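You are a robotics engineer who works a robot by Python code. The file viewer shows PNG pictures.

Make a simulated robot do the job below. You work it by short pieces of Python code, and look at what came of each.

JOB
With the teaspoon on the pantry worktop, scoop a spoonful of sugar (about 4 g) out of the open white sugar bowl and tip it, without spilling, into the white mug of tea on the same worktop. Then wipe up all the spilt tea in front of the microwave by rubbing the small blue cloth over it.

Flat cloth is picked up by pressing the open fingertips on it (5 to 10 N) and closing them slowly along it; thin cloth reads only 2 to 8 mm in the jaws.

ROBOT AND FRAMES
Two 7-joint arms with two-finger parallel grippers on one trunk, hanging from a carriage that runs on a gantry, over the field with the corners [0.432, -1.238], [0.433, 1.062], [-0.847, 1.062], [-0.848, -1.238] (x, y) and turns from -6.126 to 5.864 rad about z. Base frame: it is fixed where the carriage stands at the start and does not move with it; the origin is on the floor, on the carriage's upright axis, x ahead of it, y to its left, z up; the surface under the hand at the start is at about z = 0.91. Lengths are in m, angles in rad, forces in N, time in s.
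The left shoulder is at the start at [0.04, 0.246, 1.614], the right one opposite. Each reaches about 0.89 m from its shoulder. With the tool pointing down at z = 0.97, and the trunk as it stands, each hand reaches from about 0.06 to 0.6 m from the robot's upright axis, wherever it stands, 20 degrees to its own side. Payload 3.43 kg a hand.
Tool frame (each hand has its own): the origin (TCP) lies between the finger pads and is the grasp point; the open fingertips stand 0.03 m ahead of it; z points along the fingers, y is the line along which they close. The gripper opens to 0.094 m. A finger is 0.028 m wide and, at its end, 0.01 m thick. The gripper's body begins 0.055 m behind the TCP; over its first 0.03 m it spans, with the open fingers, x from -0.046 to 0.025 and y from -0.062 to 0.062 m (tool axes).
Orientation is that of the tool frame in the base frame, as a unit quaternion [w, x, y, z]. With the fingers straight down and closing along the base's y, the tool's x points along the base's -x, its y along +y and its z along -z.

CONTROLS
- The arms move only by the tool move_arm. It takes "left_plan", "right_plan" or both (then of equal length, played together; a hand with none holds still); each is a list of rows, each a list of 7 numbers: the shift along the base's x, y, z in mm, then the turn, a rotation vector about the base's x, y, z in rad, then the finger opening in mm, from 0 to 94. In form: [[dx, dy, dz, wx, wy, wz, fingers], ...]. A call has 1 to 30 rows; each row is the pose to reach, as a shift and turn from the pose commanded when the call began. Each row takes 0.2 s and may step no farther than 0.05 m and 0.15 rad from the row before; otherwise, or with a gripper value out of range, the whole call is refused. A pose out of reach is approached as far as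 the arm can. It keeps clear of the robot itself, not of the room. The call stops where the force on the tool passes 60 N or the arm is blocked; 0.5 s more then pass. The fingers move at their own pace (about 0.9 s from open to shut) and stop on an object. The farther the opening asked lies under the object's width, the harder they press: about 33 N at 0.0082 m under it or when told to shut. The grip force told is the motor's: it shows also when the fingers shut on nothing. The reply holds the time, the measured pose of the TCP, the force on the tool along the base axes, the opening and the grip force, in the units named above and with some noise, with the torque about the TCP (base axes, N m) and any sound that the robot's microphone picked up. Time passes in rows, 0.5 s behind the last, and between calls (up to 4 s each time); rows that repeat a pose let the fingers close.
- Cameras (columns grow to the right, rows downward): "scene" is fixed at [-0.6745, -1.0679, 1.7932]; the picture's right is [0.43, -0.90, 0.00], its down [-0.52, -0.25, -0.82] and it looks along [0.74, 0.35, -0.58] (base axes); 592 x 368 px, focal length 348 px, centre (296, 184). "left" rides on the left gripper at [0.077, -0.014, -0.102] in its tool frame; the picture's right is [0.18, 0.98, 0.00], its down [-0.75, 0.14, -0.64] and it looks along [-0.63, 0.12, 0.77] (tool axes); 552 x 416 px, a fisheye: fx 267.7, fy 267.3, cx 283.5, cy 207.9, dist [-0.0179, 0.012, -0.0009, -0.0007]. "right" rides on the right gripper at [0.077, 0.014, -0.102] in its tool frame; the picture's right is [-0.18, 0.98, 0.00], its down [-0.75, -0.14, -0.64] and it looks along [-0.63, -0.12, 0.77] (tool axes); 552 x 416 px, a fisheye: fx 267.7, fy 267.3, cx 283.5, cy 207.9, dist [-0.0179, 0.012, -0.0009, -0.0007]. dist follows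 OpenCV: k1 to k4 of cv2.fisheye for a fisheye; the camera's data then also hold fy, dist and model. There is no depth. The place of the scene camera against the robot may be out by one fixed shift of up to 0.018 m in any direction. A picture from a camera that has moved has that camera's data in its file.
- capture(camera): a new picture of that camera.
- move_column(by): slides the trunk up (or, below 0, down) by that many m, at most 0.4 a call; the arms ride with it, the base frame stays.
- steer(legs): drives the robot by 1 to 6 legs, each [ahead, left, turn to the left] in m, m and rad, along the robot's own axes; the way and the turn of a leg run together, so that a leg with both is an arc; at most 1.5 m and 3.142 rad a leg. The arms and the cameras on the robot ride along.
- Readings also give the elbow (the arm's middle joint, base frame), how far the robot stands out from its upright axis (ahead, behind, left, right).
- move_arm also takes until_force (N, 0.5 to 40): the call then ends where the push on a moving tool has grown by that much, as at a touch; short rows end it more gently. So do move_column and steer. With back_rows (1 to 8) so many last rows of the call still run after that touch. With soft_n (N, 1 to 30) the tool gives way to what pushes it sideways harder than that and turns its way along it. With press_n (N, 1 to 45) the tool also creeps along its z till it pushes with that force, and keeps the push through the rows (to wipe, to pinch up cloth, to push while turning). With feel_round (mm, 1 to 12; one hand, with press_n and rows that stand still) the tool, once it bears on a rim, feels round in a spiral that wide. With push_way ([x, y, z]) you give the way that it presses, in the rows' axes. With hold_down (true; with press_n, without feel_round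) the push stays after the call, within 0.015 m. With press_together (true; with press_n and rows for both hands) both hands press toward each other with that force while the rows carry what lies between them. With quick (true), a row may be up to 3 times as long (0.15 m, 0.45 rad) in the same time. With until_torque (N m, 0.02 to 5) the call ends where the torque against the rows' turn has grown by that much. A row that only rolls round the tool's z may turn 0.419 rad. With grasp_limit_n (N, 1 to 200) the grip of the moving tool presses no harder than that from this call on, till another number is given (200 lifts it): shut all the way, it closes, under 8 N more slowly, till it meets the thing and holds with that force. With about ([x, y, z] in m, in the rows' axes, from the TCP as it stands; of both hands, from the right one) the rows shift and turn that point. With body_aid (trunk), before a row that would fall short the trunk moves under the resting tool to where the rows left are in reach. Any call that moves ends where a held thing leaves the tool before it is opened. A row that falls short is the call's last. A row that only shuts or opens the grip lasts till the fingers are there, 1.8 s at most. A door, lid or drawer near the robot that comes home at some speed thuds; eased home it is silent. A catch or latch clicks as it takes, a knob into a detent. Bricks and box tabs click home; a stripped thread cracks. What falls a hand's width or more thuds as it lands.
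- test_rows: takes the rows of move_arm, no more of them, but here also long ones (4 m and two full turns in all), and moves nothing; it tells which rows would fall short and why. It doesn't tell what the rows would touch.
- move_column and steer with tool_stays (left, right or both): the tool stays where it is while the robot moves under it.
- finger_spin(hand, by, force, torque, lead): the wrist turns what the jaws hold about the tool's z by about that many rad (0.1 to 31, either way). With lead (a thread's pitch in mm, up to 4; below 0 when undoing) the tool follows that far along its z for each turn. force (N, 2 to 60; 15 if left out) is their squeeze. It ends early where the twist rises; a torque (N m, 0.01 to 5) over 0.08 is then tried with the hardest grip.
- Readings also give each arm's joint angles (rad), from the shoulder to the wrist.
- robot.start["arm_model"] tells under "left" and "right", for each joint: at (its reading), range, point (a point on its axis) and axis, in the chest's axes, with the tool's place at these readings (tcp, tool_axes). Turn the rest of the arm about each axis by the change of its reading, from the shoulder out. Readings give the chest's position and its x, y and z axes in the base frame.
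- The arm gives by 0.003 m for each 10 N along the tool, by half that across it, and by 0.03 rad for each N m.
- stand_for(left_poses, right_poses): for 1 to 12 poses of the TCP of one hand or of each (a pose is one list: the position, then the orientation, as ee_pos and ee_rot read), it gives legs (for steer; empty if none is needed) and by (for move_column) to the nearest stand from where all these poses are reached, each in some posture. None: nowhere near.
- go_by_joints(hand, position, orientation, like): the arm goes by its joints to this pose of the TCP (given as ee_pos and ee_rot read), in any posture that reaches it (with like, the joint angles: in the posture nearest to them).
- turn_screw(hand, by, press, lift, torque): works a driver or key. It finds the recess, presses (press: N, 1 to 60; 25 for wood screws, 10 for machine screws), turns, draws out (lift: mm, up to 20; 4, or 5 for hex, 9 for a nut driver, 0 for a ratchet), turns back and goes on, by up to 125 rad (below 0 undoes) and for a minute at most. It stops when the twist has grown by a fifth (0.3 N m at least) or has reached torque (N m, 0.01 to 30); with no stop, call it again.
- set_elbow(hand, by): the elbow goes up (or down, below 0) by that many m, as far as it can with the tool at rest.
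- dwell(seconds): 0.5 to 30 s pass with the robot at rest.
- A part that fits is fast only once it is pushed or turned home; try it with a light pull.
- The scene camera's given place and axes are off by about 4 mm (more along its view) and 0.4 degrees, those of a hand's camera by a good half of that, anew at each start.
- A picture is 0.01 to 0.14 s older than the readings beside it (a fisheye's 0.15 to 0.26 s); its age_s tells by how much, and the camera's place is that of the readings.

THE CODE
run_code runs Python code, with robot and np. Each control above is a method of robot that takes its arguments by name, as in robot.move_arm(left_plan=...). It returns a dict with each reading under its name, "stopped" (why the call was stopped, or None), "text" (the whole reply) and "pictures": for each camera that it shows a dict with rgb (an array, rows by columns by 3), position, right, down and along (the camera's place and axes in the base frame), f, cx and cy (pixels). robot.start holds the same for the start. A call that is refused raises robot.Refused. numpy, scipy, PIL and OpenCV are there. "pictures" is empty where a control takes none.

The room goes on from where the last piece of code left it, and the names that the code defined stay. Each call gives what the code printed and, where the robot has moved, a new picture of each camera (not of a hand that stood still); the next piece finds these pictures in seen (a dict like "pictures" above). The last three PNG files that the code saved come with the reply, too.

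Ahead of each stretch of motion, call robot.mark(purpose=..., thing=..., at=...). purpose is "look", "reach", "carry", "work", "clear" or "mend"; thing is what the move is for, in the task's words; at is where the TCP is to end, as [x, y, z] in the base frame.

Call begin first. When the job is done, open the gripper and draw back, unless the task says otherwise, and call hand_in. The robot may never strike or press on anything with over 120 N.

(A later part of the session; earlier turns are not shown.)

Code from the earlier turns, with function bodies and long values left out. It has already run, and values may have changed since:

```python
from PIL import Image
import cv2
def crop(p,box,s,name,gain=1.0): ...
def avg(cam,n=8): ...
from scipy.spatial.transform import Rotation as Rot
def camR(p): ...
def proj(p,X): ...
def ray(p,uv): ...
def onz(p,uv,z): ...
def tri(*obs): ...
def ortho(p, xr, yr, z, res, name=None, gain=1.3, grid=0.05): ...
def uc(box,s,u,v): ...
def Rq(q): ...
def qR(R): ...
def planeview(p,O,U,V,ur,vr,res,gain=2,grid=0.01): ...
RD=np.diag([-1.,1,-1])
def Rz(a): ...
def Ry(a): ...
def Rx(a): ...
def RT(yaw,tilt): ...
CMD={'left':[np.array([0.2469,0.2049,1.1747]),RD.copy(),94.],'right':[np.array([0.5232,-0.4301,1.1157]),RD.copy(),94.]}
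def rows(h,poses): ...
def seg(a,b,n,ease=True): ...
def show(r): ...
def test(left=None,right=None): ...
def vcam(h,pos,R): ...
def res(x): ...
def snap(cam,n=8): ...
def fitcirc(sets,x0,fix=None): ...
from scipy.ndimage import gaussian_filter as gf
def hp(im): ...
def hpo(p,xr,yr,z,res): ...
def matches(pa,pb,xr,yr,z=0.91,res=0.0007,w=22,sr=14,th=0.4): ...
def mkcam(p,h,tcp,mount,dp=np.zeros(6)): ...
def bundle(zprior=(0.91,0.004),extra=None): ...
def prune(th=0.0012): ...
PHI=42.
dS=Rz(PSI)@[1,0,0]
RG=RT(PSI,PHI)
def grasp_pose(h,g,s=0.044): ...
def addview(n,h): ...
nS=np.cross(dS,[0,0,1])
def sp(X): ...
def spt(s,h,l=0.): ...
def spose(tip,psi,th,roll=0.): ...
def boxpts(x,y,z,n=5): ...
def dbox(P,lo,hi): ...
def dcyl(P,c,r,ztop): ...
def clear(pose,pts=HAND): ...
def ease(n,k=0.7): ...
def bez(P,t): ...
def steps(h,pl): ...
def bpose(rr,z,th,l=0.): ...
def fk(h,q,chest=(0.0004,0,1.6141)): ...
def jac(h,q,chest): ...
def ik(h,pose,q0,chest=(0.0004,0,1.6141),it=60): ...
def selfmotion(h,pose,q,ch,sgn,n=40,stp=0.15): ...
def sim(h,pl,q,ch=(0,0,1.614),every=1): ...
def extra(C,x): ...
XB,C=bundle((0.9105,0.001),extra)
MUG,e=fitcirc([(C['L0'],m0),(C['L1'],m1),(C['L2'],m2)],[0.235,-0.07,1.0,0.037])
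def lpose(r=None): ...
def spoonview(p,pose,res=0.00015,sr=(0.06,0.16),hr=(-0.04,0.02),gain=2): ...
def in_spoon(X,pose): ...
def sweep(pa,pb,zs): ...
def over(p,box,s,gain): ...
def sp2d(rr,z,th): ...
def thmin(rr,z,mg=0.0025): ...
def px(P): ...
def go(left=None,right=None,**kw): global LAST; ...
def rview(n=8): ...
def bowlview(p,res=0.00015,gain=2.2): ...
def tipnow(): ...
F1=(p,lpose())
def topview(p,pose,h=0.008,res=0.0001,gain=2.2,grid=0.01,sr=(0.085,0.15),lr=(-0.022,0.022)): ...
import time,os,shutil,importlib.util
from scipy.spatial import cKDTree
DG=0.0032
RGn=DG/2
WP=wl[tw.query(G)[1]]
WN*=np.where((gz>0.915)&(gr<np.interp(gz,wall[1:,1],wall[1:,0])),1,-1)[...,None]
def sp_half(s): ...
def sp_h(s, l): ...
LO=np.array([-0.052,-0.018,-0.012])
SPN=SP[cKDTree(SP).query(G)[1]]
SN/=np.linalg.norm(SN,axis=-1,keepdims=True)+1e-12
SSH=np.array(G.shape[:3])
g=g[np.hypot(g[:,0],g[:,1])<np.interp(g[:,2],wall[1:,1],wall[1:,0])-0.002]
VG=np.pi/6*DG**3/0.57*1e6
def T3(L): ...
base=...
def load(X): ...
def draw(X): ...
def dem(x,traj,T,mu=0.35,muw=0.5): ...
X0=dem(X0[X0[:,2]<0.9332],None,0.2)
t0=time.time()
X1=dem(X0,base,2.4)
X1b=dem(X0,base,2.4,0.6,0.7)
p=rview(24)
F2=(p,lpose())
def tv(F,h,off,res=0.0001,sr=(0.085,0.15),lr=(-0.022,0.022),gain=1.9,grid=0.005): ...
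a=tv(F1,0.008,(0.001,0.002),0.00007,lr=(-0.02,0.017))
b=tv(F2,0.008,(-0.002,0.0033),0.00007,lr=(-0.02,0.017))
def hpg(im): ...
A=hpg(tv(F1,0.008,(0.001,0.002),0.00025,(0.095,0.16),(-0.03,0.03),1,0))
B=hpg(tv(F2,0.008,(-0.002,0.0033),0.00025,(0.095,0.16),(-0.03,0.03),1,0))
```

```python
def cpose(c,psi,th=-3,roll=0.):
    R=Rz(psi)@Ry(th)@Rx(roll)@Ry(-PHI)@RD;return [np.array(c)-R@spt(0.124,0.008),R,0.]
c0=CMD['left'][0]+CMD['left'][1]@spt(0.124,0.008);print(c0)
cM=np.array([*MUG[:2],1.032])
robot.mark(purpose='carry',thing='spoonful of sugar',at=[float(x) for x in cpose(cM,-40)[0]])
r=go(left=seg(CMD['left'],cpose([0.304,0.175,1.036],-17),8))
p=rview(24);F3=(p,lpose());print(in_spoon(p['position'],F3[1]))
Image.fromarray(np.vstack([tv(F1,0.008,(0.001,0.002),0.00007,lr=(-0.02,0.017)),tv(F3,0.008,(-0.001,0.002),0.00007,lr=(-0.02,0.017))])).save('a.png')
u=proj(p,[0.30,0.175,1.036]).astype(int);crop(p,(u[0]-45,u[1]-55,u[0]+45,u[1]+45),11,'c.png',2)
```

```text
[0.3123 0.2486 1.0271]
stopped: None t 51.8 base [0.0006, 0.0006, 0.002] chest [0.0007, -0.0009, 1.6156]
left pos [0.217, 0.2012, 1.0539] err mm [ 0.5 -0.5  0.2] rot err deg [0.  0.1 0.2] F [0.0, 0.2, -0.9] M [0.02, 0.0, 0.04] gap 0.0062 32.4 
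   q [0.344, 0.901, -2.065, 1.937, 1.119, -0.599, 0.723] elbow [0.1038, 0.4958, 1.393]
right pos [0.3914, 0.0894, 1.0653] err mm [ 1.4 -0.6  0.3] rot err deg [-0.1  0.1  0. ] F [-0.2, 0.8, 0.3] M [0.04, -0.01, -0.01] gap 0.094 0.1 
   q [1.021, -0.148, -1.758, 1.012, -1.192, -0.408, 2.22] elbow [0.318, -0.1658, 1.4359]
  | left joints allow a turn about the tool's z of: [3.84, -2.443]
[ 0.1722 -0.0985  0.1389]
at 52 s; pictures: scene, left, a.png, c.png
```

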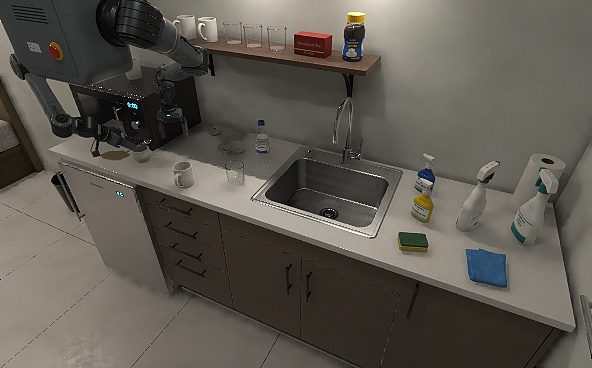

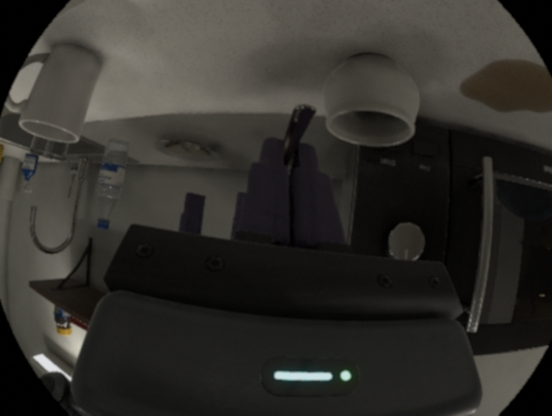

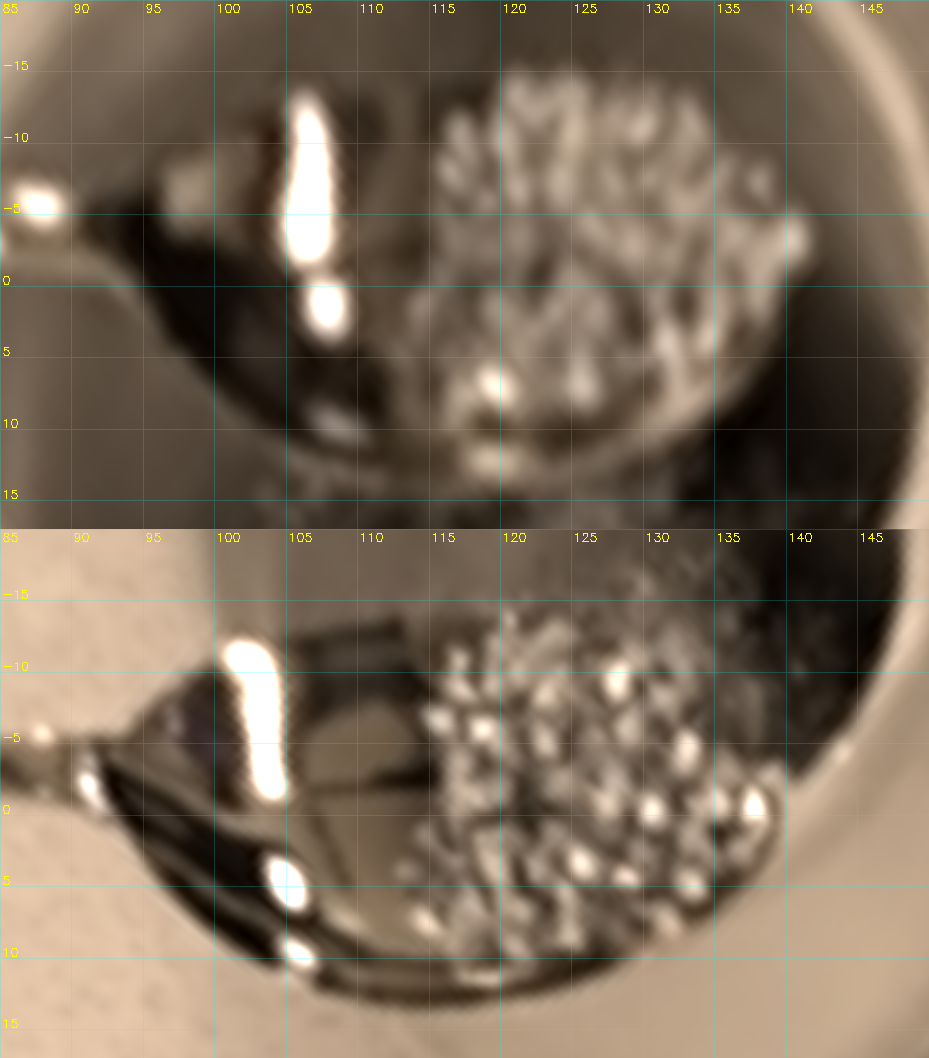

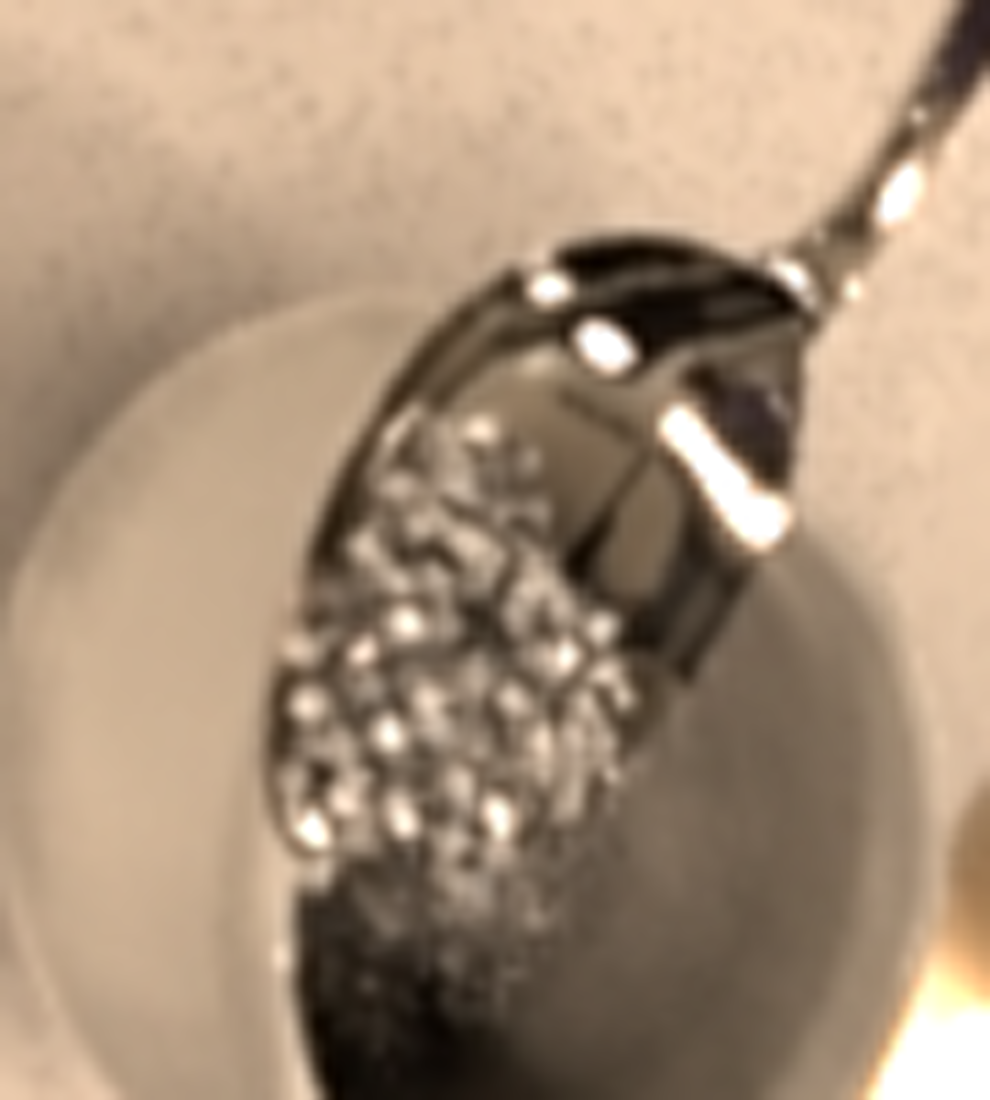

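```python
def gview(F,h,off,res=0.00025,sr=(0.09,0.15),lr=(-0.02,0.02)):
    p,pose=F;U=pose[1]@RG.T@dS;V=pose[1]@RG.T@nS;O=pose[0]+pose[1]@spt(0,h)+off[0]*U+off[1]*V
    A,B=np.meshgrid(np.arange(*sr,res),np.arange(*lr,res));uv=proj(p,O+A[...,None]*U+B[...,None]*V).astype(np.float32)
    g=np.log(np.minimum(p['rgb'].mean(2),115)+10).astype(np.float32)
    g=cv2.remap(g,uv[...,0],uv[...,1],cv2.INTER_CUBIC);return gf(g,1.2)-gf(g,6)
def ncc(a,b,s): return gf(a*b,s)/np.sqrt(gf(a*a,s)*gf(b*b,s)+1e-9)
Fs=[(F1,(0.0017,0.0027)),(F2,(-0.0017,0.0034)),(F3,(-0.0012,0.0019))]
hs=np.arange(0.0,0.024,0.0005)
V_=[[gview(F,h,o) for F,o in Fs] for h in hs]
for a,b in ((0,1),(0,2),(1,2)):
    print(a,b,np.round([np.corrcoef(v[a][48:112,120:168].ravel(),v[b][48:112,120:168].ravel())[0,1] for v in V_][::2],2))
vol=np.array([sum(ncc(v[a],v[b],9) for a,b in ((0,1),(0,2),(1,2)))/3 for v in V_])
H=hs[vol.argmax(0)]*1000;Q=vol.max(0)
print('   ',[s_ for s_ in range(114,141,3)])
for l in range(-12,13,3):
    print('%3d'%l,' '.join('%4.1f(%.1f)'%(H[(l+20)*4,(s_-90)*4],Q[(l+20)*4,(s_-90)*4]) for s_ in range(114,141,3)))
Image.fromarray(np.vstack([np.hstack([tv(F,h,o,0.00007,(0.11,0.145),(-0.016,0.02)) for F,o in (Fs[1],Fs[0],Fs[2])]) for h in (0.008,0.014)])).save('a.png')
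```

```text
0 1 [ 0.36  0.37  0.31  0.21  0.13  0.04 -0.01  0.04  0.08  0.08  0.09  0.08  0.05  0.03  0.03  0.03  0.05  0.04 -0.04 -0.11 -0.19 -0.24 -0.21 -0.16]
0 2 [-0.11 -0.1  -0.07 -0.01  0.06  0.09  0.1   0.14  0.14  0.12  0.11  0.12  0.12  0.08  0.03 -0.01 -0.02  0.    0.02  0.    0.    0.02  0.07  0.14]
1 2 [-0.23 -0.24 -0.21 -0.12 -0.02 -0.01  0.    0.04  0.09  0.14  0.13  0.07 -0.02 -0.05  0.03  0.13  0.23  0.36  0.43  0.41  0.24 -0.03 -0.17 -0.15]
    [114, 117, 120, 123, 126, 129, 132, 135, 138]
-12  4.5(0.3)  6.0(0.3) 22.5(0.3) 22.5(0.2)  2.0(0.2) 17.0(0.4) 10.0(0.2) 11.0(0.3) 12.5(0.2)
 -9  5.5(0.4)  7.0(0.2)  8.0(0.1) 14.0(0.1) 15.5(0.1) 19.5(0.3) 11.5(0.2) 12.0(0.3) 13.0(0.2)
 -6  6.5(0.4)  7.0(0.2)  9.0(0.1) 15.0(0.1) 21.5(0.0) 21.5(0.3) 20.5(0.2) 13.0(0.2) 13.0(0.1)
 -3  8.0(0.4)  8.5(0.2)  8.5(0.2)  9.5(0.2)  3.5(0.1) 23.0(0.2) 22.5(0.2)  6.0(0.2) 13.5(0.2)
  0  9.0(0.3)  0.5(0.2)  9.0(0.2) 10.0(0.2)  6.0(0.2)  7.0(0.2)  8.0(0.3)  8.0(0.3)  9.0(0.3)
  3 19.5(0.2)  3.0(0.1) 16.0(0.1)  8.5(0.2)  7.5(0.3)  8.5(0.3) 10.0(0.3) 10.0(0.3) 10.5(0.3)
  6 21.0(0.2)  7.5(0.1) 17.5(0.1) 17.5(0.3) 18.0(0.2) 18.5(0.3) 11.5(0.2) 12.5(0.3) 12.5(0.2)
  9 18.0(0.2) 23.5(0.1) 19.0(0.2) 19.0(0.2) 12.0(0.2) 20.0(0.2) 12.5(0.2) 14.0(0.2) 14.5(0.2)
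 12 19.5(0.3) 20.5(0.2) 16.0(0.3) 16.5(0.2) 13.5(0.3) 13.5(0.3) 14.0(0.3) 14.5(0.3) 15.0(0.1)
at 52 s; pictures: a.png
```

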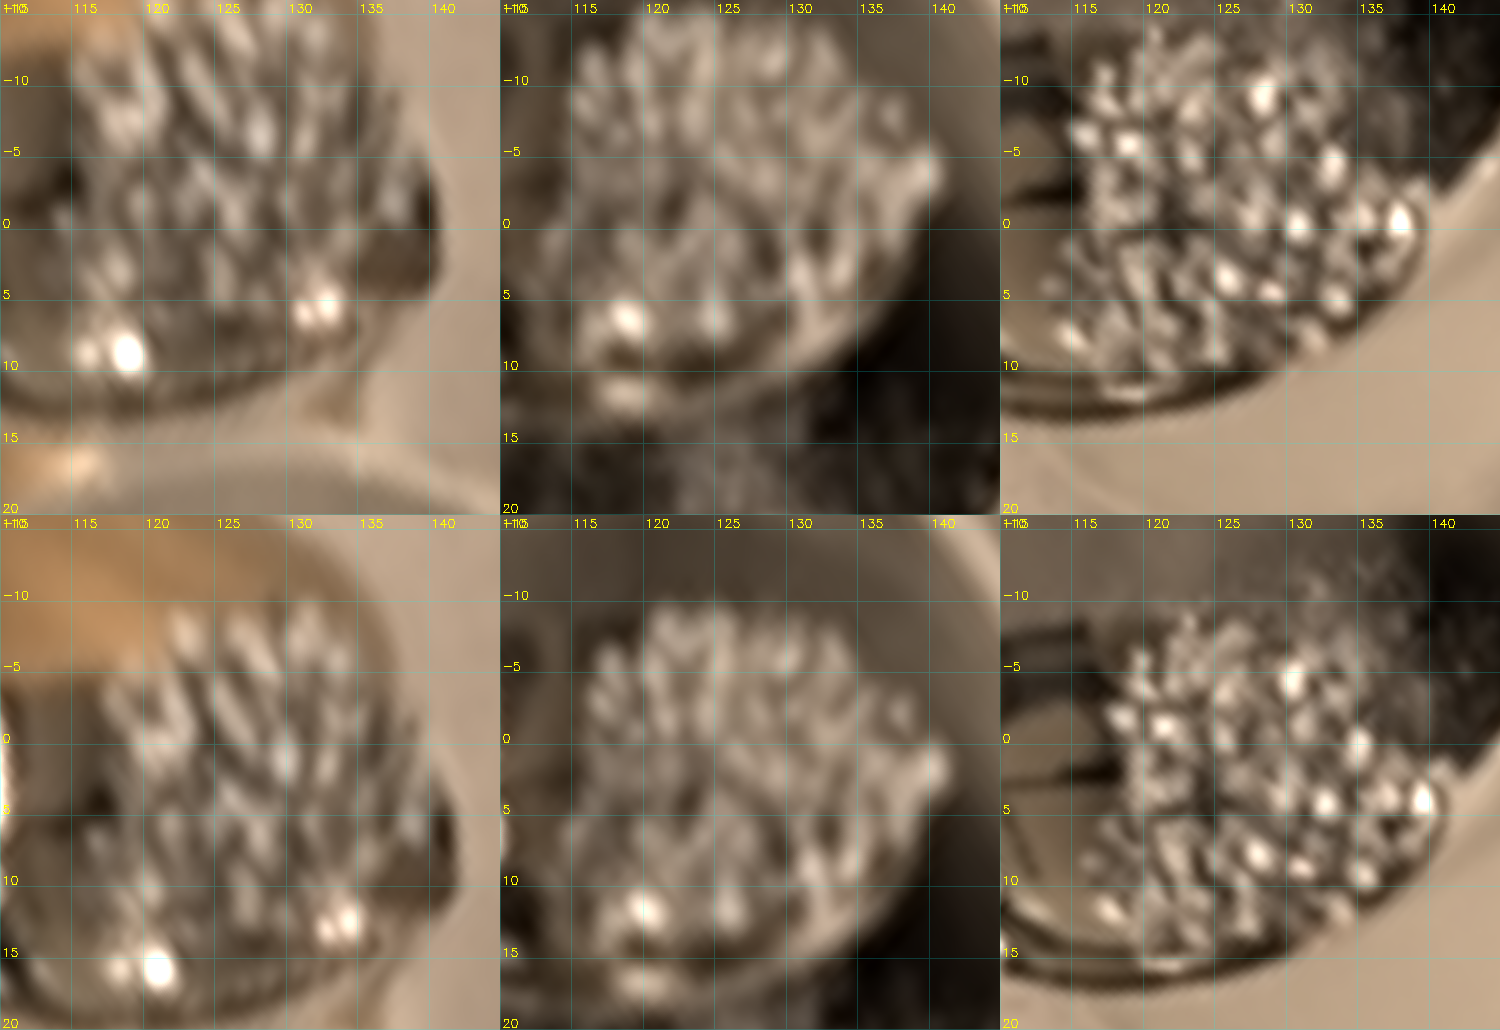

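```python
for a,b in ((0,1),(0,2),(1,2)):
    print('pair',a,b)
    for ds in np.arange(-0.002,0.0021,0.0005):
        cs=[];vv=[]
        for i,h in enumerate(hs):
            B=gview(Fs[b][0],h,(Fs[b][1][0]+ds,Fs[b][1][1]));A=V_[i][a]
            cs.append(np.corrcoef(A[48:112,120:168].ravel(),B[48:112,120:168].ravel())[0,1]);vv.append(ncc(A,B,9)[48:112,112:180])
        print('  %.1f best h %.1f %.2f  local %.2f'%(ds*1000,hs[np.argmax(cs)]*1000,max(cs),np.max(vv[12:],0).mean()))
```

```text
pair 0 1
  -2.0 best h 21.0 0.16  local 0.29
  -1.5 best h 0.0 0.23  local 0.29
  -1.0 best h 0.0 0.30  local 0.24
  -0.5 best h 0.5 0.35  local 0.23
  0.0 best h 0.5 0.37  local 0.28
  0.5 best h 1.0 0.36  local 0.39
  1.0 best h 15.0 0.47  local 0.47
  1.5 best h 16.0 0.45  local 0.44
  2.0 best h 17.0 0.30  local 0.32
pair 0 2
  -2.0 best h 16.0 0.05  local 0.19
  -1.5 best h 18.0 0.06  local 0.19
  -1.0 best h 20.5 0.08  local 0.20
  -0.5 best h 23.0 0.13  local 0.20
  0.0 best h 23.5 0.16  local 0.20
  0.5 best h 14.0 0.21  local 0.23
  1.0 best h 14.5 0.33  local 0.33
  1.5 best h 17.5 0.42  local 0.45
  2.0 best h 19.0 0.46  local 0.52
pair 1 2
  -2.0 best h 21.5 0.20  local 0.19
  -1.5 best h 22.0 0.13  local 0.18
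  -1.0 best h 18.0 0.09  local 0.22
  -0.5 best h 18.0 0.29  local 0.32
  0.0 best h 18.5 0.44  local 0.39
  0.5 best h 19.0 0.42  local 0.39
  1.0 best h 19.5 0.24  local 0.34
  1.5 best h 4.0 0.20  local 0.27
  2.0 best h 4.5 0.20  local 0.20
at 52 s; pictures: none, as the robot has not moved
```

```python
from scipy.optimize import minimize
def sweep3(Fs):
    V_=[[gview(F,h,o) for F,o in Fs] for h in hs]
    prs=[(a,b) for a in range(len(Fs)) for b in range(a+1,len(Fs))]
    return np.array([sum(ncc(v[a],v[b],8) for a,b in prs)/len(prs) for v in V_])
def mk(x): return [(F1,(x[0]/1000,x[1]/1000)),(F2,(-0.0017,0.0034)),(F3,(x[2]/1000,0.0019))]
s=minimize(lambda x:-sweep3(mk(x)).max(0)[44:116,112:180].mean(),[0.2,0.0022*1000,-1.0],method='Nelder-Mead',options=dict(xatol=0.05,fatol=0.002,initial_simplex=[[0.2,2.2,-1],[0.6,2.2,-1],[0.2,2.7,-1],[0.2,2.2,-0.6]]));print(s.x,s.fun)
Fs=mk(s.x);vol=sweep3(Fs);H=hs[vol.argmax(0)]*1000;Q=vol.max(0)
print('   ',[s_ for s_ in range(114,141,3)])
for l in range(-12,13,3):
    print('%3d'%l,' '.join('%4.1f(%.1f)'%(H[(l+20)*4,(s_-90)*4],Q[(l+20)*4,(s_-90)*4]) for s_ in range(114,141,3)))
Image.fromarray(np.vstack([np.hstack([tv(F,h,o,0.00007,(0.11,0.145),(-0.016,0.02)) for F,o in (Fs[1],Fs[0],Fs[2])]) for h in (0.008,0.017)])).save('a.png')
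Image.fromarray(np.vstack([tv(F,0.008,o,0.0001,(0.075,0.15),(-0.018,0.017)) for F,o in (Fs[1],Fs[0],Fs[2])])).save('b.png')
```

```text
[ 0.1491  2.1384 -0.9751] -0.4447992444038391
    [114, 117, 120, 123, 126, 129, 132, 135, 138]
-12 22.5(0.3) 15.5(0.3) 13.0(0.4) 13.5(0.5) 14.0(0.5) 17.5(0.4) 12.0(0.2) 12.5(0.3) 15.0(0.2)
 -9 17.5(0.2) 12.5(0.2) 14.0(0.4) 14.5(0.5) 15.0(0.5) 16.0(0.4) 14.0(0.2) 13.5(0.3) 14.5(0.1)
 -6  7.0(0.5) 13.5(0.4) 14.5(0.4) 15.5(0.5) 16.5(0.4) 17.0(0.4) 16.5(0.4) 15.0(0.3) 15.0(0.2)
 -3  8.5(0.7)  9.0(0.7) 15.5(0.5) 16.5(0.4) 17.5(0.4) 18.5(0.3) 18.0(0.5) 17.0(0.3) 16.0(0.2)
  0 10.0(0.6) 10.5(0.7) 16.5(0.5) 17.0(0.4) 17.5(0.5) 19.0(0.3) 19.0(0.4) 18.5(0.4) 17.5(0.2)
  3 22.0(0.3) 12.0(0.5) 17.5(0.3) 17.5(0.4) 18.0(0.6) 18.5(0.5) 17.5(0.4) 17.5(0.3) 16.5(0.2)
  6 22.5(0.5) 23.5(0.3) 14.0(0.3) 17.5(0.4) 19.0(0.6) 19.0(0.7) 18.5(0.6) 18.0(0.5) 17.0(0.3)
  9 23.5(0.6) 23.5(0.3) 15.0(0.3) 16.5(0.5)  5.5(0.6) 19.0(0.7) 19.0(0.6) 18.5(0.5) 18.0(0.4)
 12 21.0(0.6) 23.5(0.3) 16.5(0.2) 17.0(0.3)  6.5(0.7) 15.5(0.6) 19.5(0.4) 20.0(0.4) 17.0(0.3)
at 52 s; pictures: a.png, b.png
```

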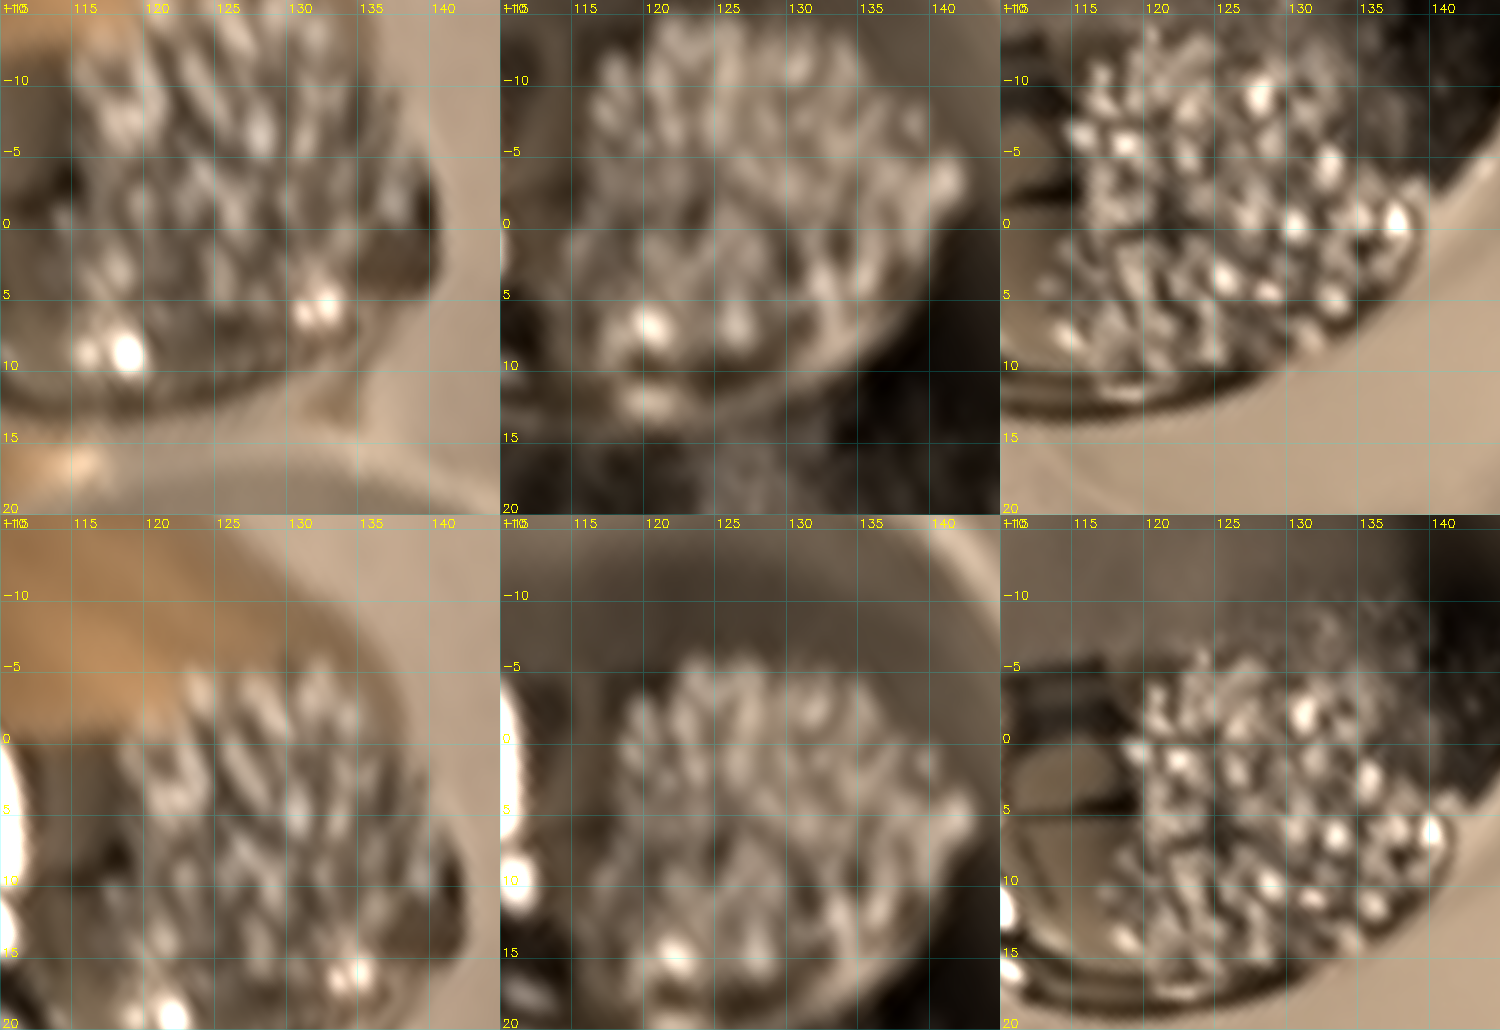

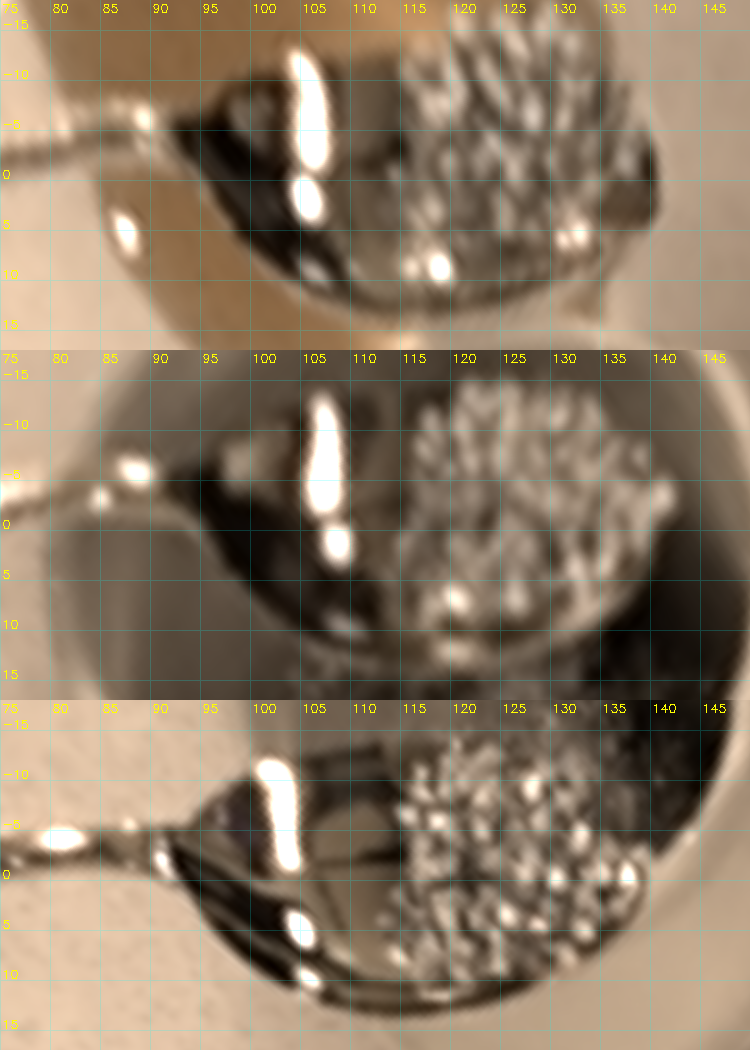

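```python
pa=rview(12)
r=robot.dwell(seconds=1.0);LAST=r;show(r)
pb=rview(24);F3b=(pb,F3[1])
Image.fromarray(np.vstack([tv(F,0.008,Fs[2][1],0.0001,(0.075,0.15),(-0.018,0.017)) for F in (F3,(pa,F3[1]),F3b)])).save('b.png')
```

```text
stopped: None t 52.8 base [0.0006, 0.0006, 0.002] chest [0.0007, -0.0009, 1.6156]
left pos [0.2171, 0.2016, 1.0538] err mm [ 0.6 -0.1  0.1] rot err deg [0.1 0.  0.2] F [-0.3, -0.5, -0.7] M [-0.01, 0.02, -0.03] gap 0.0062 33.1 
   q [0.344, 0.902, -2.065, 1.937, 1.117, -0.597, 0.724] elbow [0.1038, 0.4958, 1.393]
right pos [0.3914, 0.0893, 1.0653] err mm [ 1.4 -0.7  0.3] rot err deg [-0.1  0.1  0. ] F [-0.1, 0.1, 0.0] M [-0.01, 0.0, 0.0] gap 0.094 0.0 
   q [1.021, -0.148, -1.758, 1.012, -1.192, -0.408, 2.22] elbow [0.318, -0.1658, 1.4359]
  | left_mean force: [0.03, 0.06, -0.44]
  | right_mean force: [-0.12, 0.15, 0.2]
at 53 s; pictures: scene, b.png
```

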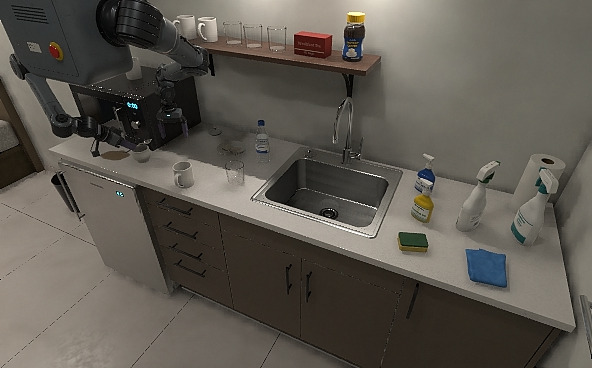

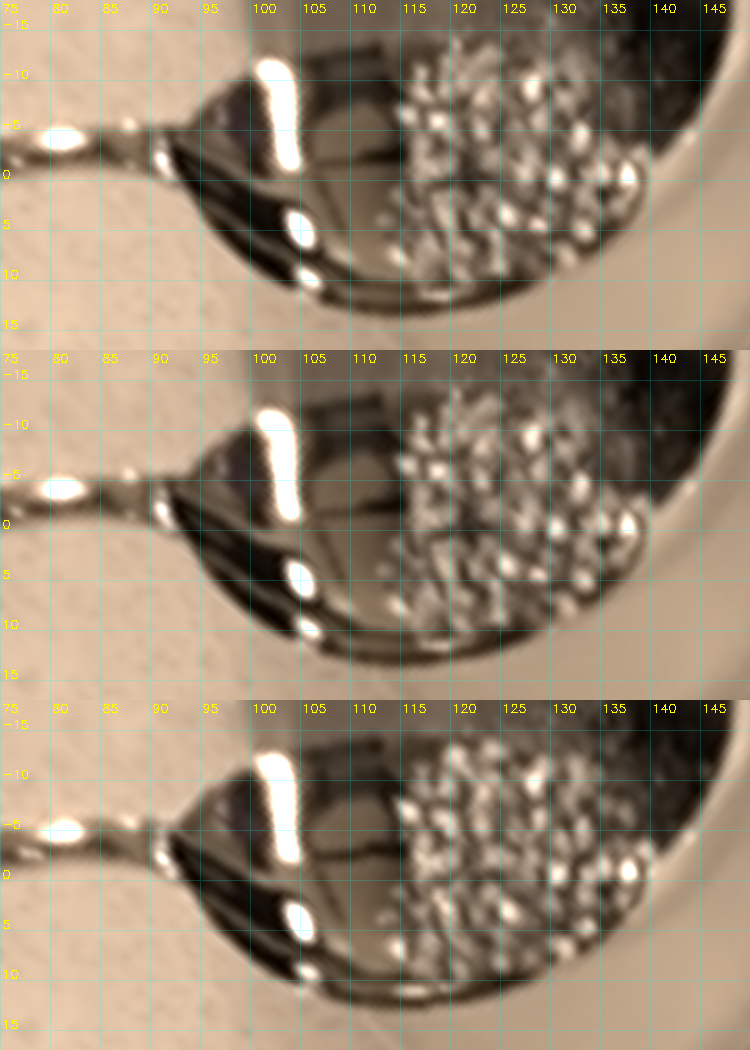

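```python
q=cpose([0.299,0.128,1.036],-22)
print(proj(C['R1'],np.array([q[0]+q[1]@spt(s_,0.008,l) for s_,l in ((0.095,0),(0.11,0.013),(0.11,-0.013),(0.141,0))])))
r=go(left=seg(CMD['left'],q,6))
r=robot.dwell(seconds=0.5);LAST=r
p=rview(24);F4=(p,lpose());print(in_spoon(p['position'],F4[1]))
Image.fromarray(np.vstack([tv(F3b,0.008,(-0.001,0.0012),0.00007,lr=(-0.02,0.017)),tv(F4,0.008,(-0.001,0.001),0.00007,lr=(-0.02,0.017))])).save('a.png')
u=proj(p,[0.299,0.128,1.036]).astype(int);crop(p,(u[0]-45,0,u[0]+45,u[1]+45),11,'c.png',1.8)
```

```text
[[442.5302   7.3932]
 [440.0512  42.1832]
 [409.6167   4.2998]
 [387.5007  60.7544]]
stopped: None t 54.2 base [0.0006, 0.0006, 0.002] chest [0.0003, -0.001, 1.6127]
left pos [0.2132, 0.1631, 1.0534] err mm [-1.   0.8 -0.3] rot err deg [ 0.1 -0.1  0.2] F [0.7, 0.3, 0.4] M [0.02, 0.02, -0.03] gap 0.0062 33.0 
   q [0.363, 0.836, -2.079, 1.937, 1.093, -0.618, 0.658] elbow [0.1154, 0.4783, 1.3748]
right pos [0.3914, 0.0893, 1.0653] err mm [ 1.4 -0.7  0.3] rot err deg [-0.1  0.1  0. ] F [-0.4, 0.4, 0.4] M [-0.03, 0.0, -0.03] gap 0.094 0.0 
   q [1.037, -0.152, -1.782, 1.021, -1.183, -0.386, 2.239] elbow [0.322, -0.1664, 1.439]
  | left joints allow a turn about the tool's z of: [3.665, -2.443]
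[ 0.1696 -0.0496  0.1395]
at 55 s; pictures: scene, left, a.png, c.png
```

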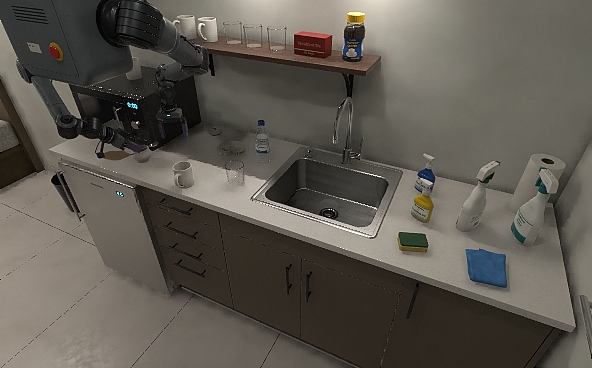

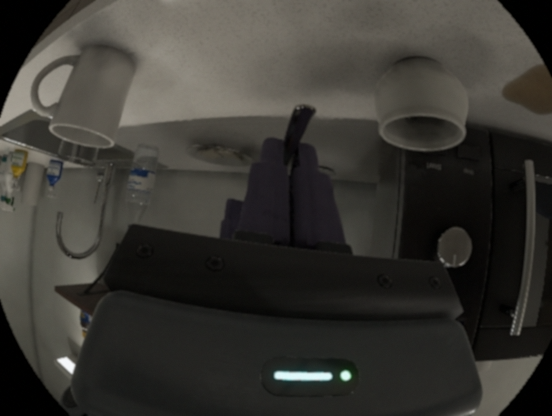

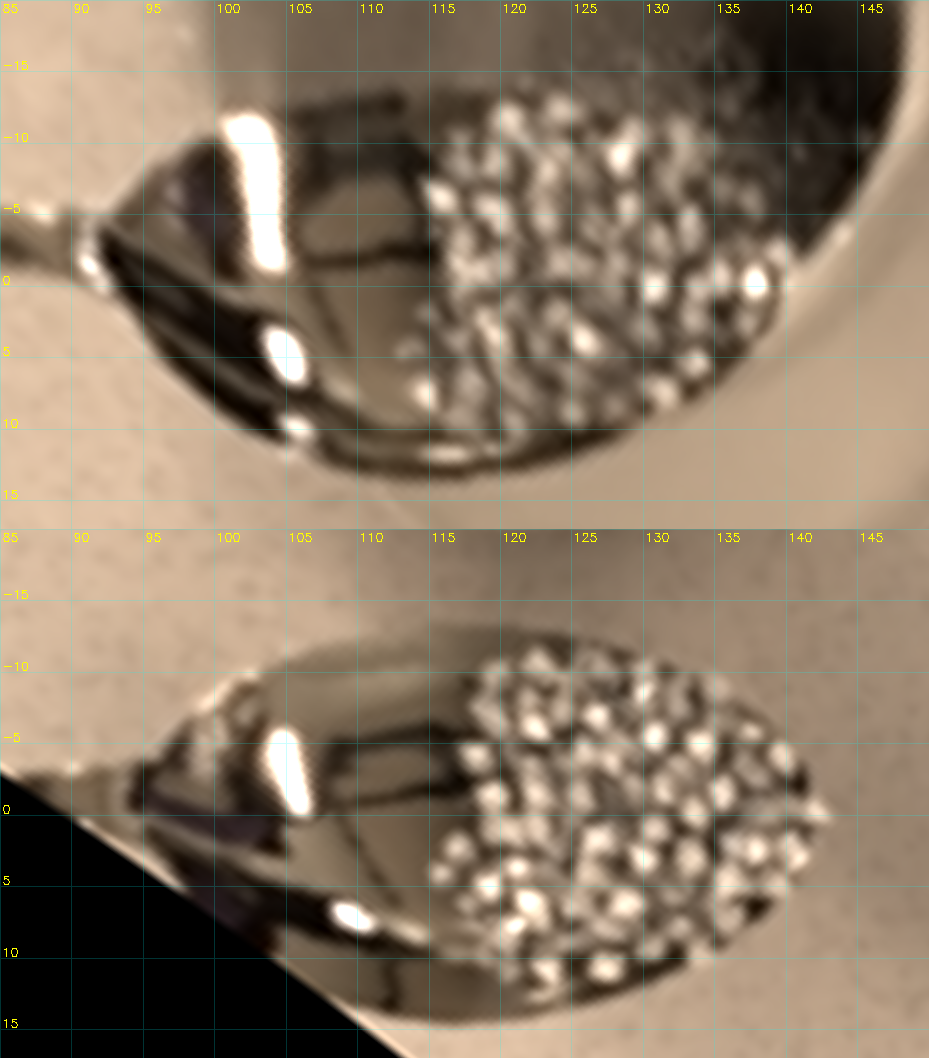

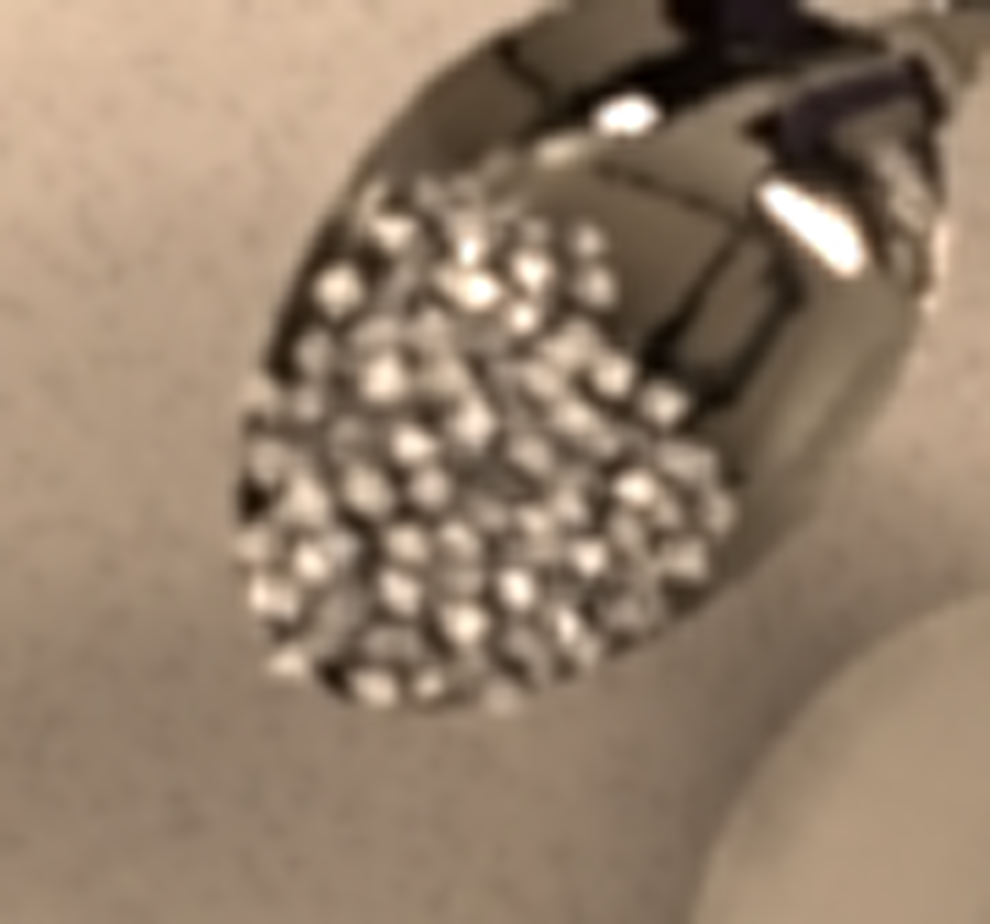

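```python
def mk2(ds): return [(F3b,(-0.001,0.0012)),(F4,(-0.001+ds,0.0017))]
for ds in np.arange(0.0015,0.0036,0.00025): print(round(ds,5),round(sweep3(mk2(ds)).max(0)[44:116,108:180].mean(),3),end=' | ')
best=max(np.arange(0.0015,0.0036,0.0001),key=lambda ds:sweep3(mk2(ds)).max(0)[44:116,108:180].mean());print(best)
vol=sweep3(mk2(best));H=hs[vol.argmax(0)]*1000;Q=vol.max(0)
print('   ',[s_ for s_ in range(114,141,3)])
for l in range(-12,13,3):
    print('%3d'%l,' '.join('%4.1f(%.1f)'%(H[(l+20)*4,(s_-90)*4],Q[(l+20)*4,(s_-90)*4]) for s_ in range(114,141,3)))
Image.fromarray(np.vstack([tv(F,0.008,o,0.00006,lr=(-0.017,0.017)) for F,o in mk2(best)])).save('a.png')
```

```text
0.0015 0.323 | 0.00175 0.408 | 0.002 0.494 | 0.00225 0.535 | 0.0025 0.502 | 0.00275 0.405 | 0.003 0.304 | 0.00325 0.268 | 0.0035 0.27 | 0.0023000000000000004
    [114, 117, 120, 123, 126, 129, 132, 135, 138]
-12  7.5(0.3)  8.0(0.6)  9.0(0.7) 10.0(0.6) 11.0(0.4) 23.5(0.1) 23.5(0.3)  8.5(0.4)  9.5(0.2)
 -9 10.5(0.2)  9.5(0.3) 10.0(0.4) 10.5(0.4) 11.5(0.4)  0.0(0.2) 10.5(0.3) 10.0(0.4) 10.0(0.3)
 -6 12.5(0.5) 12.0(0.7) 11.5(0.6) 12.0(0.4) 12.0(0.3) 12.0(0.2) 12.0(0.4) 11.5(0.4) 10.5(0.4)
 -3  7.0(0.7) 12.0(0.7) 12.0(0.7) 12.5(0.6) 13.5(0.4) 14.0(0.4) 13.0(0.5) 12.5(0.4) 11.0(0.4)
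  0  7.5(0.8) 23.0(0.7) 11.5(0.7) 13.0(0.7) 14.5(0.6) 14.0(0.6) 13.5(0.6) 12.5(0.6) 12.0(0.5)
  3 23.5(0.4) 23.0(0.5) 10.5(0.5) 12.5(0.5) 14.5(0.6) 13.5(0.7) 13.5(0.7) 12.5(0.7) 12.5(0.6)
  6 23.5(0.4)  9.0(0.4) 10.0(0.5) 11.5(0.6) 12.0(0.6) 12.5(0.6) 13.5(0.6) 11.5(0.6) 11.0(0.6)
  9  7.5(0.2)  9.0(0.4)  9.5(0.6) 10.0(0.6) 10.0(0.6)  9.0(0.6)  9.5(0.5) 10.5(0.6) 10.0(0.7)
 12  8.0(0.3)  8.5(0.4)  9.0(0.6)  9.5(0.7)  9.5(0.7)  9.0(0.7)  9.0(0.7) 10.0(0.6)  9.5(0.7)
at 55 s; pictures: a.png
```

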